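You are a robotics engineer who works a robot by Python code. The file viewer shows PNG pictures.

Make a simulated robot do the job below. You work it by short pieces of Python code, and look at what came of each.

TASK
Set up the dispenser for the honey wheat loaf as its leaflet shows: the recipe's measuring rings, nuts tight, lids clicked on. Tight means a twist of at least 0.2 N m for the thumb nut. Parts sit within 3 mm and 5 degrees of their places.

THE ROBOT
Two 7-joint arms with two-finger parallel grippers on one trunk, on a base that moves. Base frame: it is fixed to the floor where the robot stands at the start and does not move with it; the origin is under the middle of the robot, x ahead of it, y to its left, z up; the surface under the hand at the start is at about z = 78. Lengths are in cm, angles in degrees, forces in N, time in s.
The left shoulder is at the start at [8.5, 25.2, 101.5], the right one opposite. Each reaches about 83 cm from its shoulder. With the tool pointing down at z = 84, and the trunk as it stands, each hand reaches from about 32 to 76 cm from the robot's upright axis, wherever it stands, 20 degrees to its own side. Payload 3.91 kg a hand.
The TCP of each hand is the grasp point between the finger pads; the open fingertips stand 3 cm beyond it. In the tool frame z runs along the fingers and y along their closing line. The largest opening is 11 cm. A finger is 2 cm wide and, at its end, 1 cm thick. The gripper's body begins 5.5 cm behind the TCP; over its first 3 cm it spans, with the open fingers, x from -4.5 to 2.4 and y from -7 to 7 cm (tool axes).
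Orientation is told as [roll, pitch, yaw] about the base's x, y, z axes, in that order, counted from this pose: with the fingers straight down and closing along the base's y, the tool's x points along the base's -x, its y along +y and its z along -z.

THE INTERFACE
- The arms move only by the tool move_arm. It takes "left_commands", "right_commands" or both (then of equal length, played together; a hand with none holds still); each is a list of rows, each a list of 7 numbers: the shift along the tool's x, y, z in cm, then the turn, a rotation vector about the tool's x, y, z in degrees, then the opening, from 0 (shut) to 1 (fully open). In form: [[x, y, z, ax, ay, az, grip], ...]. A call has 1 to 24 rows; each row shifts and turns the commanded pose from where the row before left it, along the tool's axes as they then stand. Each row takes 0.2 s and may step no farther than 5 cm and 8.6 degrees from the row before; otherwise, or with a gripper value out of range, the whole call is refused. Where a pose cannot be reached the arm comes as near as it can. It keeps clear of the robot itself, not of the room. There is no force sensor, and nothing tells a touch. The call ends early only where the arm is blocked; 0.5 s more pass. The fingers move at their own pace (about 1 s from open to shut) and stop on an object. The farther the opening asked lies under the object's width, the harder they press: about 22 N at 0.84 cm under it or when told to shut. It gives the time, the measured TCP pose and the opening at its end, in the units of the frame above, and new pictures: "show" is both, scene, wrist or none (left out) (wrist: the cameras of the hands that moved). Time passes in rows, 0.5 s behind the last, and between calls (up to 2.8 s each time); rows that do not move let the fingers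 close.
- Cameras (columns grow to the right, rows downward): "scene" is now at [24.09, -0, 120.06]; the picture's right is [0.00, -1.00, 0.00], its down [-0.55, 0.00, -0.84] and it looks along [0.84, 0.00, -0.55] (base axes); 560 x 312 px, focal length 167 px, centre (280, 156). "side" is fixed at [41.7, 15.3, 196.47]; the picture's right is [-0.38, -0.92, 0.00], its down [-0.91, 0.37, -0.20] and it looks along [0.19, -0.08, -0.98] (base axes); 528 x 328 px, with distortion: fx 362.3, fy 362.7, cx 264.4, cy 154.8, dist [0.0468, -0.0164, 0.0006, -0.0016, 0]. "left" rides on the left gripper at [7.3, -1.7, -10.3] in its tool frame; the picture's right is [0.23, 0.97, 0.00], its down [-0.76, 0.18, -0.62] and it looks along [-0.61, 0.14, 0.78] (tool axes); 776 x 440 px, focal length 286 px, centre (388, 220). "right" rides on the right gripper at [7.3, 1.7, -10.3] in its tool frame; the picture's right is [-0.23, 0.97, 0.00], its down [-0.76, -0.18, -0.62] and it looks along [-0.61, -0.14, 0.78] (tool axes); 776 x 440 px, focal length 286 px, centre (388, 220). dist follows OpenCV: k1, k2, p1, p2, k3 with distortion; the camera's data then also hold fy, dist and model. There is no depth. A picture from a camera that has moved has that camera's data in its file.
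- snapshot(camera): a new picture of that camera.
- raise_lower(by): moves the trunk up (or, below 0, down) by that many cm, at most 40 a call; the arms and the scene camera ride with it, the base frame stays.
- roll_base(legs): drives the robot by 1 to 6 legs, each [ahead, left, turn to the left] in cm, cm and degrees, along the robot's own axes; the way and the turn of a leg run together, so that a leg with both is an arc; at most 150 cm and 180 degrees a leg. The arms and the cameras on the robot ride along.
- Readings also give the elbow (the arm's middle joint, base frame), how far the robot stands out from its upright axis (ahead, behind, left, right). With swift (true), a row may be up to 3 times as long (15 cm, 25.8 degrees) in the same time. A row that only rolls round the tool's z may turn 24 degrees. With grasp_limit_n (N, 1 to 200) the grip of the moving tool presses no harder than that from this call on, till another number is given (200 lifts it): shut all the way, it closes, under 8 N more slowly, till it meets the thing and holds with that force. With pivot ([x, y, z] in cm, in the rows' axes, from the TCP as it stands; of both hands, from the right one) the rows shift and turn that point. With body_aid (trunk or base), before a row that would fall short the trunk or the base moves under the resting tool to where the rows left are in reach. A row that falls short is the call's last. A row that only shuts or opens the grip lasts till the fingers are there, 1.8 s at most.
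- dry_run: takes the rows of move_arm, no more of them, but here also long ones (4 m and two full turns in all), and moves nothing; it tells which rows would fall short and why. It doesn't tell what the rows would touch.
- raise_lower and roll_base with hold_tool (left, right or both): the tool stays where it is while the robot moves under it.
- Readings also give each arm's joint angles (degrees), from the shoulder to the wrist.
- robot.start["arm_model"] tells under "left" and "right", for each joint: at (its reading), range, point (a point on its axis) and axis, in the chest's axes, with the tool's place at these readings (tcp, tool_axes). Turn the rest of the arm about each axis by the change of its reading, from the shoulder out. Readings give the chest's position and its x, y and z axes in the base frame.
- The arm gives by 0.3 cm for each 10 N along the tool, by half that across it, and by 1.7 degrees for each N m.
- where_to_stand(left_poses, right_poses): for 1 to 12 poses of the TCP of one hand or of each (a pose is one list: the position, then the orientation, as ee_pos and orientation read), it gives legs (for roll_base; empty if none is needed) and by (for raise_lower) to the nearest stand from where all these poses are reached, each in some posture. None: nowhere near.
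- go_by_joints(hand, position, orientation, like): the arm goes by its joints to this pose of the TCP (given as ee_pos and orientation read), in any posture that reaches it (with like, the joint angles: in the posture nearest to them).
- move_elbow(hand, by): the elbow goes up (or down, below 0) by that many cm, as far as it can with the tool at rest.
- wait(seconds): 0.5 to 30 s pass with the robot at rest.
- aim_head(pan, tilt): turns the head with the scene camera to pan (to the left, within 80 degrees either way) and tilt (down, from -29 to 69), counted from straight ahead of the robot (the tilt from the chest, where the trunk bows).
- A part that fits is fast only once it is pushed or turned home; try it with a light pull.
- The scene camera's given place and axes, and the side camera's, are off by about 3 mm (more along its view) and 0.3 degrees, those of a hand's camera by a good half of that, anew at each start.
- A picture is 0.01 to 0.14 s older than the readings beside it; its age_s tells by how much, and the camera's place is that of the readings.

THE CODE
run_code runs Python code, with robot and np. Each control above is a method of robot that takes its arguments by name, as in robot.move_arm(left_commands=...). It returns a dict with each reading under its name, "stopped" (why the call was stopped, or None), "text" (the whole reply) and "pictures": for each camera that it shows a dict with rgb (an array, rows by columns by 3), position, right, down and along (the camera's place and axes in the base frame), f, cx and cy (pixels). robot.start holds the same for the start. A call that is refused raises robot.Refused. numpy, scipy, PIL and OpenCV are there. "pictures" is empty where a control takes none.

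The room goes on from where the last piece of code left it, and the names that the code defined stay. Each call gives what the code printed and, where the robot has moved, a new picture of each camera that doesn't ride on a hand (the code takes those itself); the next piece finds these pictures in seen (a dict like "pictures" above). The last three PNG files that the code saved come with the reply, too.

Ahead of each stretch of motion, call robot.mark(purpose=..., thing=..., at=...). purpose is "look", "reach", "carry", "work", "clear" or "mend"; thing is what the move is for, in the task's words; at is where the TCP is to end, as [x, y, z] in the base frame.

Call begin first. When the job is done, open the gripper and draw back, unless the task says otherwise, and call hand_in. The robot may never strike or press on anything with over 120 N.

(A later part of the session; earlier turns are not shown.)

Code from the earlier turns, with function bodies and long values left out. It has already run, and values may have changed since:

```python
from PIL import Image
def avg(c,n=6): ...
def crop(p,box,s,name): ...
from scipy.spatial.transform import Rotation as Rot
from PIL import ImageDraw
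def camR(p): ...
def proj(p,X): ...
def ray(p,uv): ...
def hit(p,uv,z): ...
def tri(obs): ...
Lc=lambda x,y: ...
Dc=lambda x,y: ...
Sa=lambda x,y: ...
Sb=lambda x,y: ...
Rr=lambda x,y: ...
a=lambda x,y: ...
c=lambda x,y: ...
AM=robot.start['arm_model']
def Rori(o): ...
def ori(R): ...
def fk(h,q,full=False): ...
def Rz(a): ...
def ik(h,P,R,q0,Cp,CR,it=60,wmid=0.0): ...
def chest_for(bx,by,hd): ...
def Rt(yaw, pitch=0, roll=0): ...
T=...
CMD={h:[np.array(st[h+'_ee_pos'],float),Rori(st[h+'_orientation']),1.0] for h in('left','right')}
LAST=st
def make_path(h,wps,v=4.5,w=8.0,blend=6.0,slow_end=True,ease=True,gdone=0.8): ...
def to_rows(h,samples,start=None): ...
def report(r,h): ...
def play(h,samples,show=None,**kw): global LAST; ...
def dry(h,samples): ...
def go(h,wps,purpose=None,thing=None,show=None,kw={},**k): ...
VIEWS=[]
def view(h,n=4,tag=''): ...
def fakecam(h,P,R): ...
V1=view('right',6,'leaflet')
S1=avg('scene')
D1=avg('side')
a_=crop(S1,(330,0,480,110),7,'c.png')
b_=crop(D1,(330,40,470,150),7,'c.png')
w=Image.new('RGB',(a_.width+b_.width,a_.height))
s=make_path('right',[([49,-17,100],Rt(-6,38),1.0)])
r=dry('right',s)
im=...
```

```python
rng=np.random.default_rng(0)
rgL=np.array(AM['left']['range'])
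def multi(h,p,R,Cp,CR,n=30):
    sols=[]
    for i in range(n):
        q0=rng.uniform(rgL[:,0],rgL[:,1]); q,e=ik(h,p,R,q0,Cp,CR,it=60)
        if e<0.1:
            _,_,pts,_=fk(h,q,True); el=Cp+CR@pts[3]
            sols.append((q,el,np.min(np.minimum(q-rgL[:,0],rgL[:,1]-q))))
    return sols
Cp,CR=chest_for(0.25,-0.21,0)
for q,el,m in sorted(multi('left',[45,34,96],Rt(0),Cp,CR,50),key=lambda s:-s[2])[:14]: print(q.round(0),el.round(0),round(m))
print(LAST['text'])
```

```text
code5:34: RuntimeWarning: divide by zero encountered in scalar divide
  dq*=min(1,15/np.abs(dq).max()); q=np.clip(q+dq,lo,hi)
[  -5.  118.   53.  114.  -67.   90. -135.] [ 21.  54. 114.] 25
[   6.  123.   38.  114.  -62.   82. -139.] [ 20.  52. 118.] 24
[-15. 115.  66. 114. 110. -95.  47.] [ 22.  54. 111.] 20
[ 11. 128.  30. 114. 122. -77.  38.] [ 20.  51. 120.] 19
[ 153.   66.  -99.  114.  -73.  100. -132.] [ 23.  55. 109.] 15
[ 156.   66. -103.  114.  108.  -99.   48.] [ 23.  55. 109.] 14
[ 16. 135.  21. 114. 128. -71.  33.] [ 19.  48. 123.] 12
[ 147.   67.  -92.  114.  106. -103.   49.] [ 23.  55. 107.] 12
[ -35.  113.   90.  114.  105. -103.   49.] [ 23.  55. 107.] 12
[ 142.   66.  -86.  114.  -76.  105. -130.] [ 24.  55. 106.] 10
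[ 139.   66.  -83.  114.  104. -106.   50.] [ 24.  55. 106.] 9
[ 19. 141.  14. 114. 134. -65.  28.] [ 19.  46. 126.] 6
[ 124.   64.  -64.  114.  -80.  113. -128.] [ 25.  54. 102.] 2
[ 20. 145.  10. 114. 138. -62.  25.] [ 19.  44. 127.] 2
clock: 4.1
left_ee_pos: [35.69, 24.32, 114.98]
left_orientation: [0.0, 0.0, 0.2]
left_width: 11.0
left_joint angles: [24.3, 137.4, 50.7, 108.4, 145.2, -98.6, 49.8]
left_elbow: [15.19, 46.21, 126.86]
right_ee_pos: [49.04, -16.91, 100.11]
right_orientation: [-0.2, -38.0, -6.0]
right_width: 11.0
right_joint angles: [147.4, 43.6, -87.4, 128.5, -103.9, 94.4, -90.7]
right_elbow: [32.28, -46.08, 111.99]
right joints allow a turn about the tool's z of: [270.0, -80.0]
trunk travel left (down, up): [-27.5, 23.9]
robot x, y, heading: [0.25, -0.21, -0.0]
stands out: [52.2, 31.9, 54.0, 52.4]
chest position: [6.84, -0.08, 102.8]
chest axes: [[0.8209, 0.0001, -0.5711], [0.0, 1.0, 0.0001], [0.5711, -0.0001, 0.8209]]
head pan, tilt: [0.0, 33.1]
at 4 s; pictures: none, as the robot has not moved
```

```python
import time,warnings; warnings.filterwarnings('ignore')
def ikm(h,P,R,q0,Cp,CR,it=50,use7=True):
    # IK with null-space push away from limits
    Pt=CR.T@(np.array(P,float)-Cp); Rt_=CR.T@R; q=np.array(q0,float); rg=np.array(AM[h]['range']); mid=rg.mean(1)
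    for k in range(it):
        p,r,pts,ax=fk(h,q,True)
        e=np.r_[Pt-p,20*Rot.from_matrix(Rt_@r.T).as_rotvec()]
        J=np.r_[np.cross(ax,p-pts).T,20*ax.T]
        Jp=J.T@np.linalg.inv(J@J.T+0.5*np.eye(6))
        g=np.exp(-(q-rg[:,0])/12)-np.exp(-(rg[:,1]-q)/12); g=g/(np.abs(g).max()+1e-9)*4*(k<it-8)
        dq=np.degrees(Jp@e)+(np.eye(7)-Jp@J)@g
        dq*=min(1,20/(np.abs(dq).max()+1e-9)); q=np.clip(q+dq,rg[:,0],rg[:,1])
    m=np.minimum(q-rg[:,0],rg[:,1]-q)
    return q,np.linalg.norm(e),m
def chest_guess(bx,by,hd,hh):
    f=1-hh/23.9; pit=34.9*f
    return np.array([bx,by,0])+Rz(hd)@np.array([6.6*f,0,102.7+hh]), Rz(hd)@Rot.from_euler('y',pit,degrees=True).as_matrix()
keys=['slideC','s3hi','rcream','rcreamhi','rblue','spB','st2','plate','platehi','hcreamhi','hcream','hblue','lid1','lid3']
t0=time.time()
for hh in(0,10,20):
  for b in [(4,-7,-30),(4,-3,-40),(4,0,-50),(5,-14,-20),(5,-20,-10)]:
    Cp,CR=chest_guess(*b,hh); out=[]
    for k in keys:
        p,R=T[k]; q,e,m=ikm('left',p,R,[120,40,-70,90,-80,80,-120],Cp,CR,40)
        out.append(f"{k}:"+(f'{m[:6].min():.0f}/{m[:6].argmin()+1}' if e<0.15 else f'!!{e:.0f}'))
    print(hh,b,' '.join(out))
print(time.time()-t0)
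```

```text
0 (4, -7, -30) slideC:!!4 s3hi:14/6 rcream:!!10 rcreamhi:!!6 rblue:!!9 spB:!!6 st2:15/6 plate:1/2 platehi:14/6 hcreamhi:!!9 hcream:!!6 hblue:24/6 lid1:1/6 lid3:10/6
0 (4, -3, -40) slideC:!!4 s3hi:12/6 rcream:!!14 rcreamhi:!!9 rblue:!!13 spB:!!5 st2:14/6 plate:!!7 platehi:11/6 hcreamhi:!!6 hcream:!!5 hblue:29/6 lid1:!!0 lid3:8/6
0 (4, 0, -50) slideC:!!9 s3hi:10/6 rcream:!!17 rcreamhi:!!11 rblue:!!13 spB:!!6 st2:13/6 plate:!!8 platehi:7/6 hcreamhi:!!6 hcream:!!5 hblue:23/2 lid1:!!3 lid3:6/6
0 (5, -14, -20) slideC:!!7 s3hi:14/6 rcream:!!7 rcreamhi:!!3 rblue:!!4 spB:!!10 st2:16/6 plate:14/2 platehi:15/6 hcreamhi:!!14 hcream:!!12 hblue:!!4 lid1:2/6 lid3:10/6
0 (5, -20, -10) slideC:!!9 s3hi:15/6 rcream:!!1 rcreamhi:2/4 rblue:3/4 spB:!!16 st2:16/6 plate:29/2 platehi:15/6 hcreamhi:!!15 hcream:!!16 hblue:!!11 lid1:3/6 lid3:11/6
10 (4, -7, -30) slideC:!!3 s3hi:26/6 rcream:!!4 rcreamhi:!!7 rblue:!!4 spB:!!6 st2:26/6 plate:16/4 platehi:27/6 hcreamhi:!!6 hcream:!!6 hblue:!!0 lid1:14/6 lid3:23/6
10 (4, -3, -40) slideC:!!3 s3hi:25/6 rcream:!!8 rcreamhi:!!11 rblue:!!9 spB:!!5 st2:26/6 plate:6/2 platehi:25/6 hcreamhi:!!4 hcream:!!4 hblue:44/6 lid1:10/6 lid3:22/6
10 (4, 0, -50) slideC:!!3 s3hi:24/6 rcream:!!12 rcreamhi:!!15 rblue:!!12 spB:!!5 st2:25/6 plate:5/2 platehi:21/6 hcreamhi:!!4 hcream:!!4 hblue:30/2 lid1:4/6 lid3:20/6
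10 (5, -14, -20) slideC:!!6 s3hi:27/6 rcream:!!1 rcreamhi:!!4 rblue:1/4 spB:!!11 st2:27/6 plate:26/4 platehi:27/6 hcreamhi:!!11 hcream:!!13 hblue:!!5 lid1:15/6 lid3:24/6
10 (5, -20, -10) slideC:!!10 s3hi:27/6 rcream:7/4 rcreamhi:3/4 rblue:11/4 spB:!!14 st2:26/2 plate:38/4 platehi:28/6 hcreamhi:!!15 hcream:!!17 hblue:!!12 lid1:16/6 lid3:24/6
20 (4, -7, -30) slideC:!!3 s3hi:33/6 rcream:10/4 rcreamhi:0/4 rblue:10/4 spB:!!9 st2:31/2 plate:28/4 platehi:34/6 hcreamhi:!!7 hcream:!!10 hblue:!!3 lid1:25/6 lid3:30/6
20 (4, -3, -40) slideC:!!2 s3hi:33/6 rcream:6/4 rcreamhi:!!4 rblue:5/4 spB:!!5 st2:32/6 plate:14/3 platehi:34/6 hcreamhi:!!4 hcream:!!7 hblue:!!1 lid1:23/6 lid3:31/6
20 (4, 0, -50) slideC:!!2 s3hi:32/6 rcream:2/4 rcreamhi:!!8 rblue:2/4 spB:!!5 st2:33/6 plate:6/3 platehi:32/6 hcreamhi:!!3 hcream:!!4 hblue:16/3 lid1:18/6 lid3:30/6
20 (5, -14, -20) slideC:!!9 s3hi:33/6 rcream:14/4 rcreamhi:4/4 rblue:16/4 spB:!!13 st2:29/2 plate:38/4 platehi:35/6 hcreamhi:!!11 hcream:!!16 hblue:!!8 lid1:26/6 lid3:31/6
20 (5, -20, -10) slideC:!!14 s3hi:33/6 rcream:21/4 rcreamhi:13/4 rblue:25/4 spB:!!17 st2:24/2 plate:52/4 platehi:35/6 hcreamhi:!!17 hcream:!!18 hblue:!!15 lid1:26/6 lid3:31/6
10.394181966781616
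at 4 s; pictures: none, as the robot has not moved
```

```python
seeds=[[120,40,-70,90,-80,80,-120],[60,40,-30,80,-40,90,-120],[10,45,10,60,0,80,-120],[-20,60,40,60,-30,80,-150]]
keys=['slideC','s3hi','rcream','rcreamhi','spB','st2','plate','hcreamhi','hcream','hblue','lid1']
t0=time.time()
for hh in(12,20):
  for b in [(4,-7,-30),(4,-3,-40),(5,-3,-30),(4,2,-45),(5,-8,-20)]:
    Cp,CR=chest_guess(*b,hh); out=[]
    for k in keys:
        p,R=T[k]; best=None
        for sd in seeds:
            q,e,m=ikm('left',p,R,sd,Cp,CR,36); sc=m[:6].min() if e<0.15 else -e
            if best is None or sc>best[0]: best=(sc,q,e,m)
        sc,q,e,m=best
        out.append(f"{k}:"+(f'{m[:6].min():.0f}/{m[:6].argmin()+1}(q1={q[0]:.0f})' if e<0.15 else f'!!{e:.1f}'))
    print(hh,b,' '.join(out))
print(time.time()-t0)
```

```text
12 (4, -7, -30) slideC:!!3.1 s3hi:27/6(q1=125) rcream:!!2.2 rcreamhi:!!6.0 spB:!!6.0 st2:27/6(q1=123) plate:18/4(q1=2) hcreamhi:!!6.1 hcream:!!6.6 hblue:!!0.6 lid1:16/6(q1=137)
12 (4, -3, -40) slideC:!!2.5 s3hi:27/6(q1=126) rcream:!!6.0 rcreamhi:!!9.6 spB:!!4.6 st2:27/6(q1=123) plate:13/4(q1=19) hcreamhi:!!4.1 hcream:!!4.4 hblue:45/3(q1=95) lid1:19/2(q1=-27)
12 (5, -3, -30) slideC:!!0.2 s3hi:27/6(q1=124) rcream:!!2.1 rcreamhi:!!5.6 spB:!!2.8 st2:25/2(q1=121) plate:11/4(q1=-7) hcreamhi:!!2.6 hcream:!!2.9 hblue:44/6(q1=89) lid1:17/6(q1=136)
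12 (4, 2, -45) slideC:!!0.2 s3hi:26/6(q1=125) rcream:!!6.4 rcreamhi:!!10.2 spB:!!2.1 st2:26/6(q1=122) plate:7/4(q1=22) hcreamhi:!!1.4 hcream:!!1.7 hblue:40/2(q1=95) lid1:19/2(q1=-28)
12 (5, -8, -20) slideC:!!2.1 s3hi:27/6(q1=124) rcream:2/4(q1=88) rcreamhi:!!2.1 spB:!!5.6 st2:18/2(q1=116) plate:19/4(q1=82) hcreamhi:!!6.4 hcream:!!7.1 hblue:!!1.0 lid1:19/6(q1=135)
20 (4, -7, -30) slideC:!!3.0 s3hi:33/6(q1=104) rcream:10/4(q1=67) rcreamhi:0/4(q1=80) spB:!!7.4 st2:31/2(q1=101) plate:28/4(q1=61) hcreamhi:!!6.6 hcream:!!9.8 hblue:!!2.6 lid1:25/6(q1=117)
20 (4, -3, -40) slideC:!!1.7 s3hi:33/6(q1=105) rcream:6/4(q1=66) rcreamhi:!!4.0 spB:!!5.1 st2:32/6(q1=102) plate:23/4(q1=-7) hcreamhi:!!3.9 hcream:!!5.5 hblue:46/1(q1=-20) lid1:22/6(q1=118)
20 (5, -3, -30) slideC:22/3(q1=89) s3hi:32/6(q1=103) rcream:10/4(q1=69) rcreamhi:0/4(q1=82) spB:!!3.6 st2:22/2(q1=95) plate:22/4(q1=61) hcreamhi:!!2.8 hcream:!!4.5 hblue:48/3(q1=73) lid1:26/6(q1=117)
20 (4, 2, -45) slideC:21/3(q1=68) s3hi:32/6(q1=104) rcream:5/4(q1=66) rcreamhi:!!4.1 spB:!!2.1 st2:31/6(q1=101) plate:17/4(q1=-2) hcreamhi:!!1.0 hcream:!!2.2 hblue:52/2(q1=20) lid1:22/6(q1=118)
20 (5, -8, -20) slideC:!!2.5 s3hi:27/2(q1=100) rcream:15/4(q1=69) rcreamhi:5/4(q1=82) spB:!!7.9 st2:15/2(q1=95) plate:30/4(q1=56) hcreamhi:!!7.9 hcream:!!9.1 hblue:!!4.4 lid1:27/6(q1=116)
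24.254220962524414
at 4 s; pictures: none, as the robot has not moved
```

```python
keys=['slideC','slideA','s3hi','s1','rcream','rcreamhi','spB','st2','plate','platehi','hcreamhi','hblue','lid1']
sdsA=[[120,40,-70,90,-80,80,-120],[40,45,-20,70,-30,80,-140]]
sdsB=[[120,40,-70,90,100,-80,60],[40,45,-20,70,150,-80,40],[20,45,20,70,-150,-80,20]]
for hh,b in[(18,(4,-5,-30))]:
    Cp,CR=chest_guess(*b,hh)
    for k in keys:
        p,R=T[k]; line=k.ljust(9)
        for sds in(sdsA,sdsB):
            best=None
            for sd in sds:
                q,e,m=ikm('left',p,R,sd,Cp,CR,50); sc=m.min() if e<0.15 else -e
                if best is None or sc>best[0]: best=(sc,q,e,m)
            sc,q,e,m=best; el=Cp+CR@fk('left',q,True)[2][3]
            line+=f" | {q.round(0)} e={e:.1f} el={el.round(0)}"
        print(line)
```

```text
slideC    | [  96.  112. -123.   88.  -87.   54. -172.] e=1.4 el=[ 27.  48. 119.] | [ 41. 106. -92.  88. 118. -35.  -4.] e=0.0 el=[ 33.  45. 126.]
slideA    | [   8.  107.  -56.  110.  -91.   32. -138.] e=0.0 el=[ 38.  42. 128.] | [ 55. 103. -92. 110.  82. -45.  40.] e=0.0 el=[ 33.  45. 124.]
s3hi      | [ 109.   15. -105.   65.  -76.   84. -116.] e=0.0 el=[ 51.   4. 126.] | [ 109.   15. -104.   65.  104.  -84.   64.] e=0.0 el=[ 51.   4. 125.]
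s1        | [ 101.   44. -102.   87.  -88.   79. -121.] e=0.0 el=[ 53.  20. 121.] | [ 100.   44. -102.   87.   92.  -79.   59.] e=0.0 el=[ 53.  20. 121.]
rcream    | [  72.   75. -104.  137. -126.   69.  -80.] e=0.0 el=[ 44.  37. 115.] | [  72.   75. -104.  137.   54.  -69.   99.] e=0.0 el=[ 44.  37. 115.]
rcreamhi  | [  26.   76.  -37.  144. -113.   91.  -88.] e=1.3 el=[ 40.  40. 112.] | [ 26.  76. -37. 144.  67. -91.  92.] e=1.3 el=[ 40.  40. 112.]
spB       | [  90.   92. -123.   59.  -65.   55. -172.] e=6.4 el=[ 37.  43. 119.] | [ 47.  91. -82.  59. 117. -54. -11.] e=0.0 el=[ 38.  43. 119.]
st2       | [ 105.    4. -101.   51.  -79.   86. -118.] e=0.0 el=[ 48.  -2. 124.] | [ 104.    4. -100.   51.  100.  -87.   62.] e=0.0 el=[ 48.  -2. 123.]
plate     | [  56.  111. -107.  121. -113.   34.  -40.] e=0.0 el=[ 29.  47. 126.] | [  61.  112. -110.  121.   67.  -36.  138.] e=0.0 el=[ 28.  47. 126.]
platehi   | [ 109.   30. -105.   80.  -80.   82.  -27.] e=0.0 el=[ 53.  13. 125.] | [ 109.   30. -105.   80.  100.  -82.  153.] e=0.0 el=[ 53.  13. 125.]
hcreamhi  | [  47.   86.  -40.   52.  -92.   87. -172.] e=4.7 el=[ 40.  41. 119.] | [ 88.  87. -86.  52.  94. -84.  -6.] e=0.0 el=[ 40.  41. 120.]
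hblue     | [  42.   74.  -47.   56.  -94.   73. -172.] e=0.5 el=[ 42.  38. 112.] | [ 62.  77. -76.  56.  96. -67.   6.] e=0.0 el=[ 43.  38. 115.]
lid1      | [ 124.   42. -109.   84.  -71.   90. -125.] e=0.0 el=[ 51.  20. 131.] | [ 124.   42. -109.   84.  108.  -90.   55.] e=0.0 el=[ 51.  20. 131.]
at 4 s; pictures: none, as the robot has not moved
```

```python
robot.mark(purpose='reach',thing='slide',at=[35.7,24.3,115])
r=robot.raise_lower(by=16,hold_tool='left'); LAST=r; print(r['text'])
```

```text
clock: 7.2
left_ee_pos: [35.81, 24.31, 114.95]
left_orientation: [0.0, 0.1, 0.2]
left_width: 11.0
left_joint angles: [2.6, 135.7, 39.0, 125.7, 131.1, -74.2, 53.6]
left_elbow: [16.25, 47.27, 140.38]
right_ee_pos: [48.96, -17.05, 115.83]
right_orientation: [0.0, -37.8, -5.9]
right_width: 11.0
right_joint angles: [120.8, 41.2, -73.6, 122.8, -111.4, 102.0, -98.6]
right_elbow: [31.59, -44.68, 122.01]
trunk travel left (down, up): [-43.5, 7.9]
robot x, y, heading: [0.25, -0.21, -0.0]
stands out: [52.2, 28.0, 54.9, 52.0]
chest position: [3.49, 0.01, 118.34]
chest axes: [[0.9227, 0.0, -0.3856], [0.0, 1.0, 0.0], [0.3856, 0.0, 0.9227]]
head pan, tilt: [0.0, 33.1]
at 7 s; pictures: scene, side
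```

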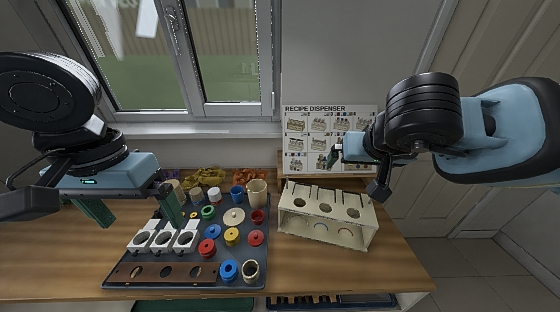

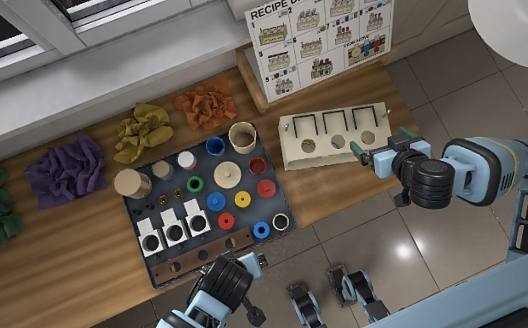

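```python
def sync(h,r=None):
    r=r or LAST; CMD[h][0]=np.array(r[h+'_ee_pos'],float); CMD[h][1]=Rori(r[h+'_orientation'])
sync('left');sync('right')
V3=view('right',6,'high'); S2=avg('scene'); D2=avg('side'); L1=view('left',6,'start2')
C1p=np.array(LAST['chest position']); C1R=np.array(LAST['chest axes']).T
def chest_for(bx,by,hd):
    return np.array([bx,by,0])+Rz(hd)@(C1p-[0.25,0,0]), Rz(hd)@C1R
keys=['slideC','s3hi','rcream','rcreamhi','rblue','spB','st2','plate','hcreamhi','hcream','hblue','lid1','lid3']
for b in[(5,-4,-30),(7,-5,-25),(7,-3,-25),(8,-7,-20),(7,-6,-30)]:
    Cp,CR=chest_for(*b); line=''
    for k in keys:
        p,R=T[k]; best=None
        for sd in sdsB[:2]:
            q,e,m=ikm('left',p,R,sd,Cp,CR,40); sc=m.min() if e<0.15 else -e
            if best is None or sc>best[0]: best=(sc,q,e,m)
        sc,q,e,m=best; line+=f" {k}:"+(f'{m.min():.0f}/{m.argmin()+1}' if e<0.15 else f'!!{e:.1f}')
    print(b,(Cp+CR@[2,25.2,0]).round(0),line)
poses=[[70.3,47.4,86,0,0,0],[58.7,-31,100,0,0,0],[41.7,9.2,83,0,0,0],[62.5,50.6,82,0,0,0],[60.3,-25.3,106,0,0,-14],[71.6,19.3,84,0,0,0]]
print(robot.where_to_stand(left_poses=poses)['text'])
print(robot.where_to_stand(left_poses=[[82,20,84,0,0,0]])['text'])
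Image.fromarray(V3['rgb']).save('a.png')
```

```text
(5, -4, -30) [ 22.  15. 118.]  slideC:34/2 s3hi:29/6 rcream:0/4 rcreamhi:!!5.0 rblue:!!0.6 spB:48/2 st2:28/6 plate:16/4 hcreamhi:36/6 hcream:46/6 hblue:47/6 lid1:20/6 lid3:26/6
(7, -5, -25) [ 22.  16. 118.]  slideC:37/2 s3hi:29/6 rcream:0/4 rcreamhi:!!5.0 rblue:!!0.9 spB:52/2 st2:23/2 plate:15/4 hcreamhi:26/6 hcream:44/6 hblue:45/6 lid1:21/6 lid3:26/6
(7, -3, -25) [ 22.  18. 118.]  slideC:37/2 s3hi:28/6 rcream:1/4 rcreamhi:!!4.1 rblue:!!0.8 spB:51/2 st2:18/2 plate:13/4 hcreamhi:26/6 hcream:44/6 hblue:45/6 lid1:22/6 lid3:25/6
(8, -7, -20) [ 21.  15. 118.]  slideC:41/2 s3hi:29/6 rcream:1/4 rcreamhi:!!4.3 rblue:0/4 spB:53/6 st2:19/2 plate:17/4 hcreamhi:25/6 hcream:42/6 hblue:44/6 lid1:22/6 lid3:26/6
(7, -6, -30) [ 24.  13. 118.]  slideC:33/2 s3hi:30/6 rcream:!!2.4 rcreamhi:!!8.9 rblue:!!2.9 spB:46/2 st2:29/6 plate:17/4 hcreamhi:39/6 hcream:50/6 hblue:50/6 lid1:19/6 lid3:27/6
legs: None
by: None
legs: [[7.5, 0.0, 0.0], [0.0, 0.0, -60.0]]
by: -10.0
at 7 s; pictures: scene, side, a.png
```

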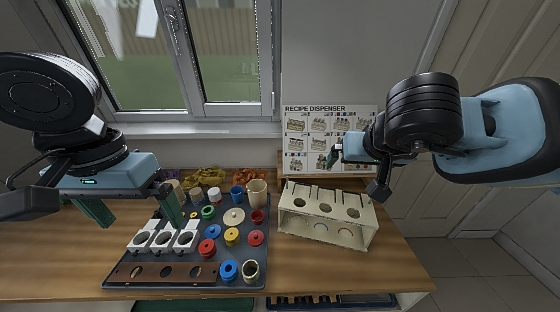

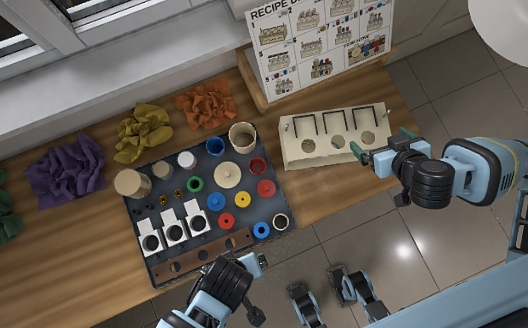

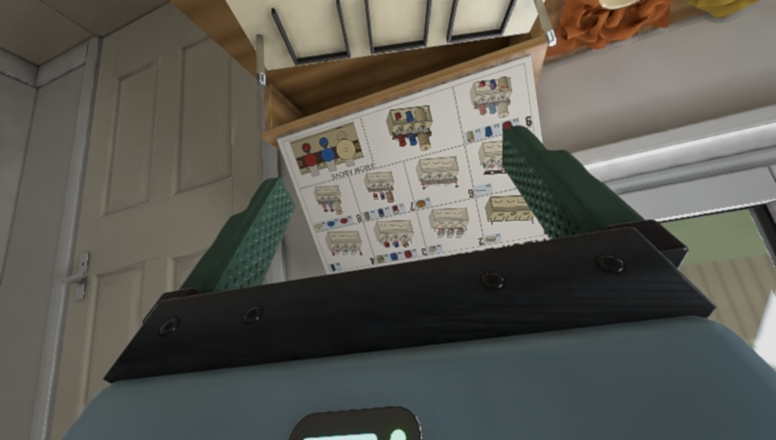

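```python
T['rcT']=([41.7,9.2,83],Rt(0,-15));T['rcThi']=([42.5,9.2,91],Rt(0,-15));T['rbThi']=([42.5,15.8,91],Rt(0,-15));T['rchi2']=([45,9.2,90],Rt(0))
T['plate2']=([41.8,36,90],Rt(90));T['plate3']=([41.8,36,81],Rt(-90));T['platehi3']=([62.4,-16.5,102],Rt(-104))
keys=['slideC','s3hi','rcream','rcT','rcThi','rbThi','rchi2','spB','st2','plate','plate2','plate3','platehi','platehi3','hcreamhi','hcream','hblue','lid1']
for b in[(4,-5,-27),(3,-5,-25),(2,-5,-27)]:
    Cp,CR=chest_for(*b); line=''
    for k in keys:
        p,R=T[k]; best=None
        for sd in sdsB[:2]:
            q,e,m=ikm('left',p,R,sd,Cp,CR,40); sc=m.min() if e<0.15 else -e
            if best is None or sc>best[0]: best=(sc,q,e,m)
        sc,q,e,m=best; line+=f" {k}:"+(f'{m.min():.0f}/{m.argmin()+1}(q4={q[3]:.0f})' if e<0.15 else f'!!{e:.1f}')
    print(b,(Cp+CR@[2,25.2,0]).round(0),line)
```

```text
(4, -5, -27) [ 20.  15. 118.]  slideC:38/2(q4=91) s3hi:28/6(q4=64) rcream:4/4(q4=140) rcT:12/4(q4=132) rcThi:7/4(q4=137) rbThi:6/4(q4=138) rchi2:3/4(q4=141) spB:54/5(q4=64) st2:24/2(q4=51) plate:19/4(q4=125) plate2:12/4(q4=132) plate3:19/4(q4=125) platehi:19/7(q4=80) platehi3:30/6(q4=80) hcreamhi:25/6(q4=54) hcream:42/6(q4=47) hblue:45/6(q4=60) lid1:20/6(q4=82)
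(3, -5, -25) [ 18.  16. 118.]  slideC:42/2(q4=89) s3hi:27/6(q4=58) rcream:7/4(q4=137) rcT:16/4(q4=128) rcThi:11/4(q4=133) rbThi:9/4(q4=135) rchi2:6/4(q4=138) spB:52/6(q4=60) st2:19/2(q4=42) plate:21/4(q4=123) plate2:13/4(q4=131) plate3:21/4(q4=123) platehi:22/7(q4=74) platehi3:29/6(q4=74) hcreamhi:25/6(q4=48) hcream:38/4(q4=40) hblue:43/6(q4=54) lid1:20/6(q4=77)
(2, -5, -27) [ 18.  15. 118.]  slideC:41/2(q4=87) s3hi:27/6(q4=58) rcream:7/4(q4=137) rcT:16/4(q4=128) rcThi:11/4(q4=133) rbThi:10/4(q4=134) rchi2:7/4(q4=137) spB:53/6(q4=58) st2:22/2(q4=43) plate:22/4(q4=122) plate2:15/4(q4=129) plate3:22/4(q4=122) platehi:23/7(q4=74) platehi3:29/6(q4=74) hcreamhi:25/6(q4=45) hcream:34/4(q4=36) hblue:43/6(q4=52) lid1:20/6(q4=77)
at 7 s; pictures: none, as the robot has not moved
```

```python
robot.mark(purpose='reach',thing='slide',at=[45,0,115])
r=robot.roll_base(legs=[[3.2,-4.2,-27]]); LAST=r; print(r['text'])
sync('left');sync('right')
```

```text
clock: 9.0
left_ee_pos: [44.97, 1.18, 114.94]
left_orientation: [0.0, 0.0, -26.5]
left_width: 11.0
left_joint angles: [2.7, 135.7, 39.1, 125.7, 131.1, -74.2, 53.6]
left_elbow: [37.64, 30.21, 140.33]
right_ee_pos: [38.29, -41.69, 116.11]
right_orientation: [-0.1, -38.0, -32.5]
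right_width: 11.0
right_joint angles: [120.9, 41.2, -73.5, 122.8, -111.3, 102.0, -98.6]
right_elbow: [10.52, -59.34, 122.27]
trunk travel left (down, up): [-43.6, 7.8]
robot x, y, heading: [1.91, -4.9, -26.8]
stands out: [52.1, 28.0, 55.0, 51.9]
chest position: [5.23, -6.15, 118.28]
chest axes: [[0.8248, -0.4139, -0.3851], [0.4482, 0.8939, -0.0008], [0.3446, -0.172, 0.9229]]
head pan, tilt: [0.0, 33.1]
at 9 s; pictures: scene, side
```

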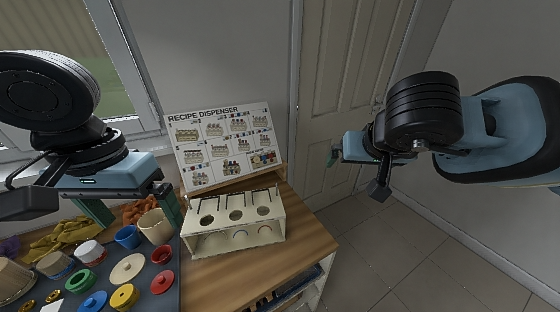

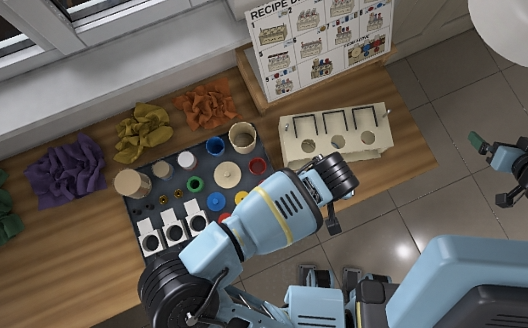

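```python
C2p=np.array(LAST['chest position']); C2R=np.array(LAST['chest axes']).T
L2=view('left',6,'frame0'); S3=avg('scene')
Image.fromarray(L2['rgb']).resize((1552,880),Image.BICUBIC).save('a.png')
print({k:v for k,v in L2.items() if k!='rgb'})
for p in VIEWS:
    print(p['tag'],p['hand'],p['Rt'].T@(p['position']-p['tcp']),(p['Rt'].T@p['along']).round(4).tolist(),(p['Rt'].T@p['right']).round(4).tolist())
```

```text
{'position': array([ 37.65,   2.9 , 125.26]), 'right': array([ 0.23,  0.97, -0.  ]), 'down': array([ 0.76, -0.18,  0.62]), 'along': array([ 0.61, -0.14, -0.78]), 'f': 286.0, 'cx': 388.0, 'cy': 220.0, 'age_s': 0.043, 'tcp': array([ 44.97,   1.18, 114.94]), 'Rt': array([[-0.89,  0.45,  0.  ],
       [ 0.45,  0.89,  0.  ],
       [ 0.  ,  0.  , -1.  ]]), 'cmd': [array([ 44.97,   1.18, 114.94]), array([[-0.89,  0.45,  0.  ],
       [ 0.45,  0.89,  0.  ],
       [ 0.  ,  0.  , -1.  ]])], 'hand': 'left', 'tag': 'frame0', 'width': 11.0, 'q': [2.7, 135.7, 39.1, 125.7, 131.1, -74.2, 53.6]}
leaflet right [  7.2    1.76 -10.26] [-0.6074, -0.1419, 0.7816] [-0.227, 0.9739, 0.0004]
strip right [  7.2    1.57 -10.43] [-0.6071, -0.1393, 0.7823] [-0.2263, 0.9741, -0.0021]
high right [  7.24   1.7  -10.35] [-0.6077, -0.1421, 0.7813] [-0.2263, 0.9741, 0.001]
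start2 left [  7.35  -1.84 -10.31] [-0.6082, 0.1408, 0.7812] [0.2259, 0.9742, 0.0002]
frame0 left [  7.32  -1.73 -10.32] [-0.6066, 0.1406, 0.7825] [0.2267, 0.974, 0.0007]
at 9 s; pictures: a.png
```

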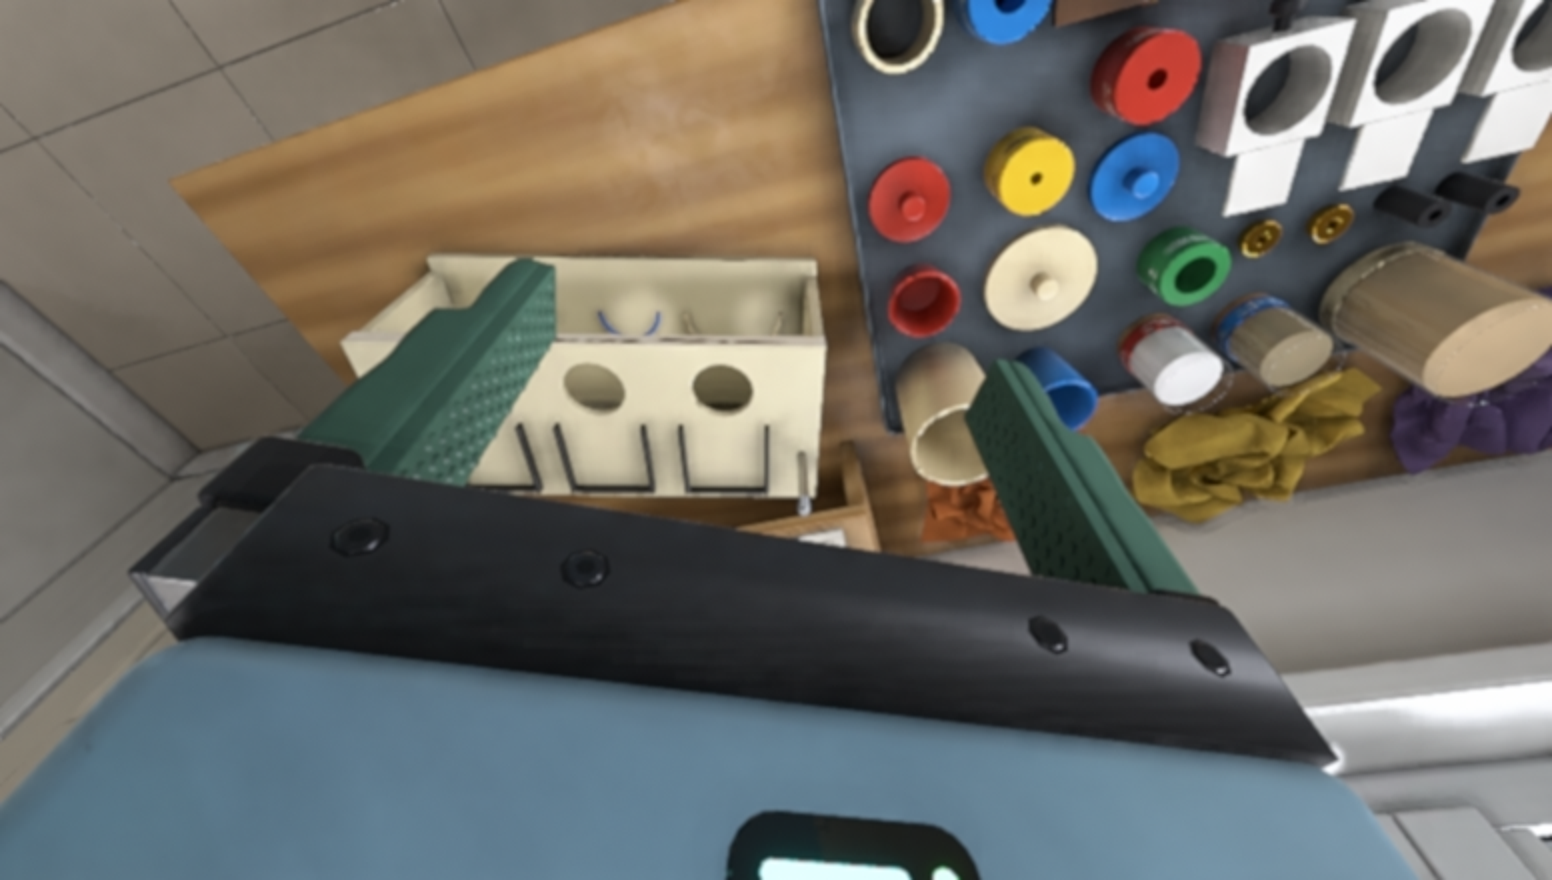

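```python
def chest():
    return np.array(LAST['chest position']),np.array(LAST['chest axes']).T
def sweep(h,P,R,q0,steps=60,ds=4):
    Cp,CR=chest(); out=[]
    q,e=ik(h,P,R,q0,Cp,CR,it=150)
    if e>0.1: return []
    for sg in(1,-1):
        qq=q.copy(); nprev=None; lst=[]
        for i in range(steps):
            p,r,pts,ax=fk(h,qq,True); J=np.r_[np.cross(ax,p-pts).T,20*ax.T]
            n=np.linalg.svd(J)[2][-1]
            if nprev is None: n=n*np.sign(n[0])*sg
            elif n@nprev<0: n=-n
            nprev=n; q2,e=ik(h,P,R,qq+ds*n,Cp,CR,it=20)
            if e>0.1 or np.abs(q2-qq).max()<0.3: break
            qq=q2; lst.append((qq.copy(),Cp+CR@fk(h,qq,True)[2][3]))
        out=lst[::-1]+out if sg==1 else out+lst
    return out
Pp=[46.5,34,98]
for q,el in sweep('left',Pp,Rt(0),[60,70,-70,110,90,-70,40])[::6]: print(q.round(0),el.round(0))
Cp,CR=chest()
qg,e=ik('left',Pp,Rt(0),[62,70,-65,112,85,-80,35],Cp,CR,150); print(qg,e)
q0=np.array(LAST['left_joint angles'])
for t in np.linspace(0,1,9):
    p,r,pts,_=fk('left',q0+(qg-q0)*t,True); print((Cp+CR@p).round(0),ori(CR@r).round(0),(Cp+CR@pts[3]).round(0))
```

```text
[ 154.  125. -114.  127.   79. -113.   32.] [ 21.  47. 106.]
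[ 137.  121. -105.  127.   84. -103.   34.] [ 20.  48. 111.]
[119. 120. -94. 127.  88. -92.  34.] [ 19.  49. 116.]
[100. 120. -84. 127.  92. -83.  34.] [ 20.  49. 121.]
[ 82. 122. -73. 127.  97. -72.  34.] [ 20.  48. 126.]
[ 61. 126. -63. 127. 103. -59.  31.] [ 22.  45. 132.]
[ 44. 132. -58. 127. 111. -47.  26.] [ 24.  42. 137.]
[ 31. 139. -55. 127. 123. -36.  18.] [ 27.  37. 141.]
[ 21. 144. -54. 127. 138. -28.   5.] [ 30.  33. 143.]
[ 65.14 125.22 -65.22 127.42 101.56 -62.08  31.88] 0.018999883426103054
[ 45.   1. 115.] [ -0.  -0. -27.] [ 38.  30. 140.]
[ 48.   5. 114.] [  2.  -2. -21.] [ 35.  33. 141.]
[ 50.  10. 113.] [  4.  -4. -17.] [ 33.  35. 140.]
[ 52.  16. 112.] [  5.  -5. -12.] [ 31.  37. 140.]
[ 52.  21. 110.] [ 5. -5. -8.] [ 29.  39. 139.]
[ 52.  25. 108.] [ 5. -5. -5.] [ 27.  41. 137.]
[ 50.  29. 105.] [ 4. -4. -2.] [ 25.  43. 135.]
[ 49.  32. 102.] [ 2. -2. -1.] [ 23.  45. 133.]
[46. 34. 98.] [-0. -0.  0.] [ 22.  46. 131.]
at 9 s; pictures: none, as the robot has not moved
```

```python
qg,e=ik('left',Pp,Rt(0),[105,120,-87,127,91,-85,34],Cp,CR,150); print(qg,e)
zs=[]
for t in np.linspace(0,1,9):
    p,r,pts,_=fk('left',q0+(qg-q0)*t,True); print((Cp+CR@p).round(0),ori(CR@r).round(0),(Cp+CR@pts[3]).round(0)); zs.append((Cp+CR@p)[2])
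if min(zs)>96:
    robot.mark(purpose='reach',thing='slide',at=Pp)
    r=robot.go_by_joints(hand='left',position=Pp,orientation=[0,0,0],like=[float(x) for x in qg]); LAST=r; print(r['text'])
    CMD['left'][0]=np.array(Pp,float);CMD['left'][1]=Rt(0)
    L3=view('left',6,'tray1'); Image.fromarray(L3['rgb']).resize((1552,880),Image.BICUBIC).save('a.png')
```

```text
[105.11 119.6  -86.53 127.4   91.04 -85.29  34.5 ] 0.0040747271694824136
[ 45.   1. 115.] [ -0.  -0. -27.] [ 38.  30. 140.]
[ 49.   7. 116.] [  5.  -4. -19.] [ 34.  34. 141.]
[ 51.  14. 116.] [  7.  -8. -13.] [ 30.  37. 140.]
[ 51.  21. 116.] [ 8. -9. -6.] [ 26.  40. 138.]
[ 51.  27. 114.] [ 8. -9. -1.] [ 23.  43. 135.]
[ 50.  31. 111.] [ 6. -8.  2.] [ 21.  46. 132.]
[ 48.  34. 107.] [ 4. -6.  4.] [ 20.  47. 128.]
[ 47.  35. 102.] [ 2. -3.  3.] [ 19.  48. 124.]
[46. 34. 98.] [-0. -0. -0.] [ 20.  49. 119.]
clock: 13.5
left_ee_pos: [46.42, 34.06, 98.05]
left_orientation: [0.2, -0.1, 0.2]
left_width: 11.0
left_joint angles: [98.5, 119.9, -82.8, 127.4, 92.3, -81.6, 34.7]
left_elbow: [19.71, 48.62, 121.61]
right_ee_pos: [38.22, -41.83, 115.95]
right_orientation: [0.0, -37.9, -32.7]
right_width: 11.0
right_joint angles: [121.1, 41.2, -73.4, 122.8, -111.3, 102.1, -98.6]
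right_elbow: [10.52, -59.34, 122.27]
trunk travel left (down, up): [-43.6, 7.8]
robot x, y, heading: [1.92, -4.92, -26.9]
stands out: [52.2, 28.0, 62.0, 52.0]
chest position: [5.17, -6.27, 118.27]
chest axes: [[0.8244, -0.4139, -0.3862], [0.4487, 0.8937, 0.0], [0.3451, -0.1733, 0.9224]]
head pan, tilt: [0.0, 33.1]
at 14 s; pictures: scene, side, a.png
```

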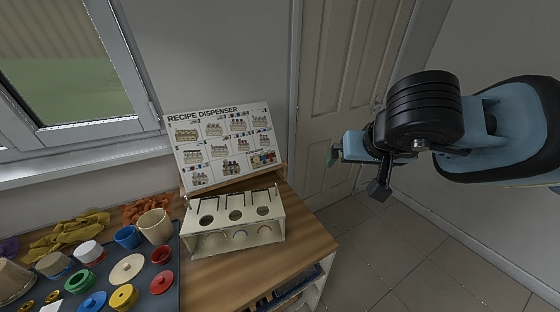

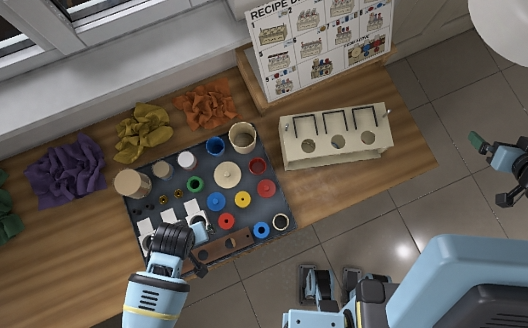

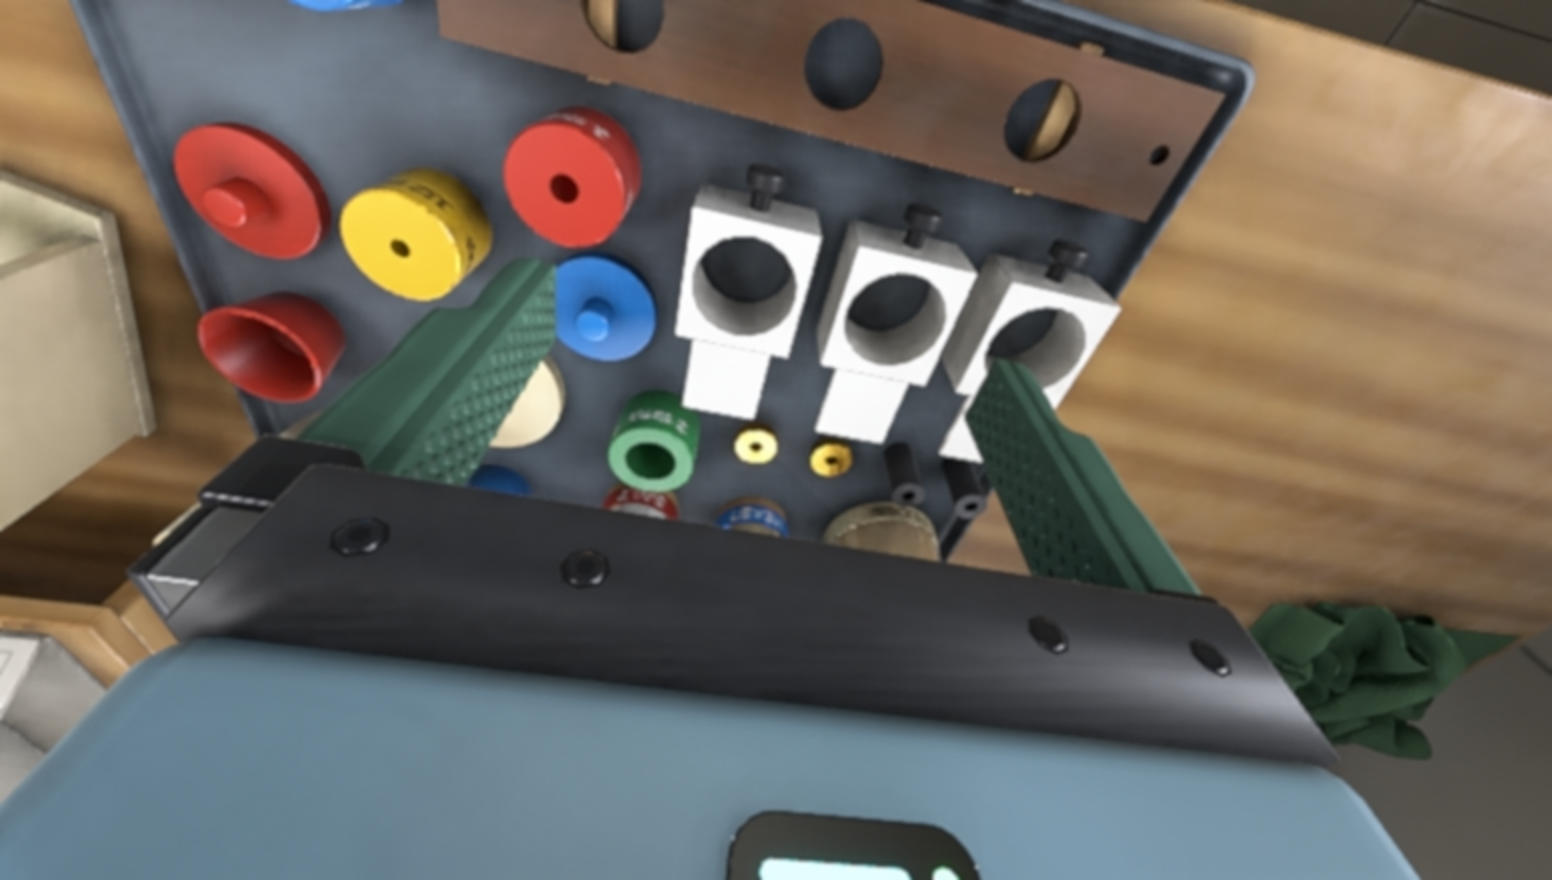

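```python
from scipy.ndimage import map_coordinates, gaussian_filter
Ls=[p for p in VIEWS if p['hand']=='left']
for p in Ls: print(p['tag'],p['Rt'].T@(p['position']-p['tcp']),p['cmd'][1].T@(p['position']-p['cmd'][0]),np.round(camR(p)@p['cmd'][1],4).tolist())
def draw(p,polys,box=None,s=3,name='a.png',pts=None,rot=False,gamma=1.0):
    box=box or (0,0,p['rgb'].shape[1],p['rgb'].shape[0])
    rgb=p['rgb'] if gamma==1 else (255*(p['rgb']/255.)**gamma).astype(np.uint8)
    im=Image.fromarray(rgb).crop(box); im=im.resize((int(im.width*s),int(im.height*s)),Image.BICUBIC); d=ImageDraw.Draw(im)
    for i,pl in enumerate(polys):
        uv=(proj(p,pl)-box[:2])*s
        if len(uv)==1: x,y=uv[0]; d.line([x-5,y,x+5,y],fill=(255,0,255)); d.line([x,y-5,x,y+5],fill=(255,0,255))
        else: d.line([tuple(u) for u in uv],fill=(255,0,255),width=1)
    if pts is not None:
        for u in (np.array(pts)-box[:2])*s: d.ellipse([u[0]-1.5,u[1]-1.5,u[0]+1.5,u[1]+1.5],fill=(0,255,0))
    if rot: im=im.rotate(180)
    if name: im.save(name)
    return im
def toolpts(p,X): return p['cmd'][0]+np.array(X,float)@p['cmd'][1].T
fing=lambda w:[[[1,sg*w/2,-4],[1,sg*w/2,3],[-1,sg*w/2,3],[-1,sg*w/2,-4]] for sg in(1,-1)]+[[[1,sg*w/2,3],[1,sg*(w/2+1),3],[1,sg*(w/2+1),-1]] for sg in(1,-1)]
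draw(L3,[toolpts(L3,x) for x in fing(11)],(140,110,320,260),7,'a.png',gamma=0.7)
draw(L3,[toolpts(L3,x) for x in fing(11)],(450,160,630,310),7,'b.png',gamma=0.7)
```

```text
start2 [  7.35  -1.84 -10.31] [  7.35  -1.84 -10.31] [[0.2259, 0.9742, 0.0002], [-0.761, 0.1766, -0.6242], [-0.6081, 0.1408, 0.7812]]
frame0 [  7.32  -1.73 -10.32] [  7.32  -1.73 -10.32] [[0.2267, 0.974, 0.0007], [-0.762, 0.1778, -0.6226], [-0.6066, 0.1406, 0.7825]]
tray1 [  7.12  -1.85 -10.25] [  7.21  -1.85 -10.28] [[0.23, 0.9732, -0.0031], [-0.7604, 0.1777, -0.6246], [-0.6073, 0.146, 0.7809]]
at 14 s; pictures: a.png, b.png
```

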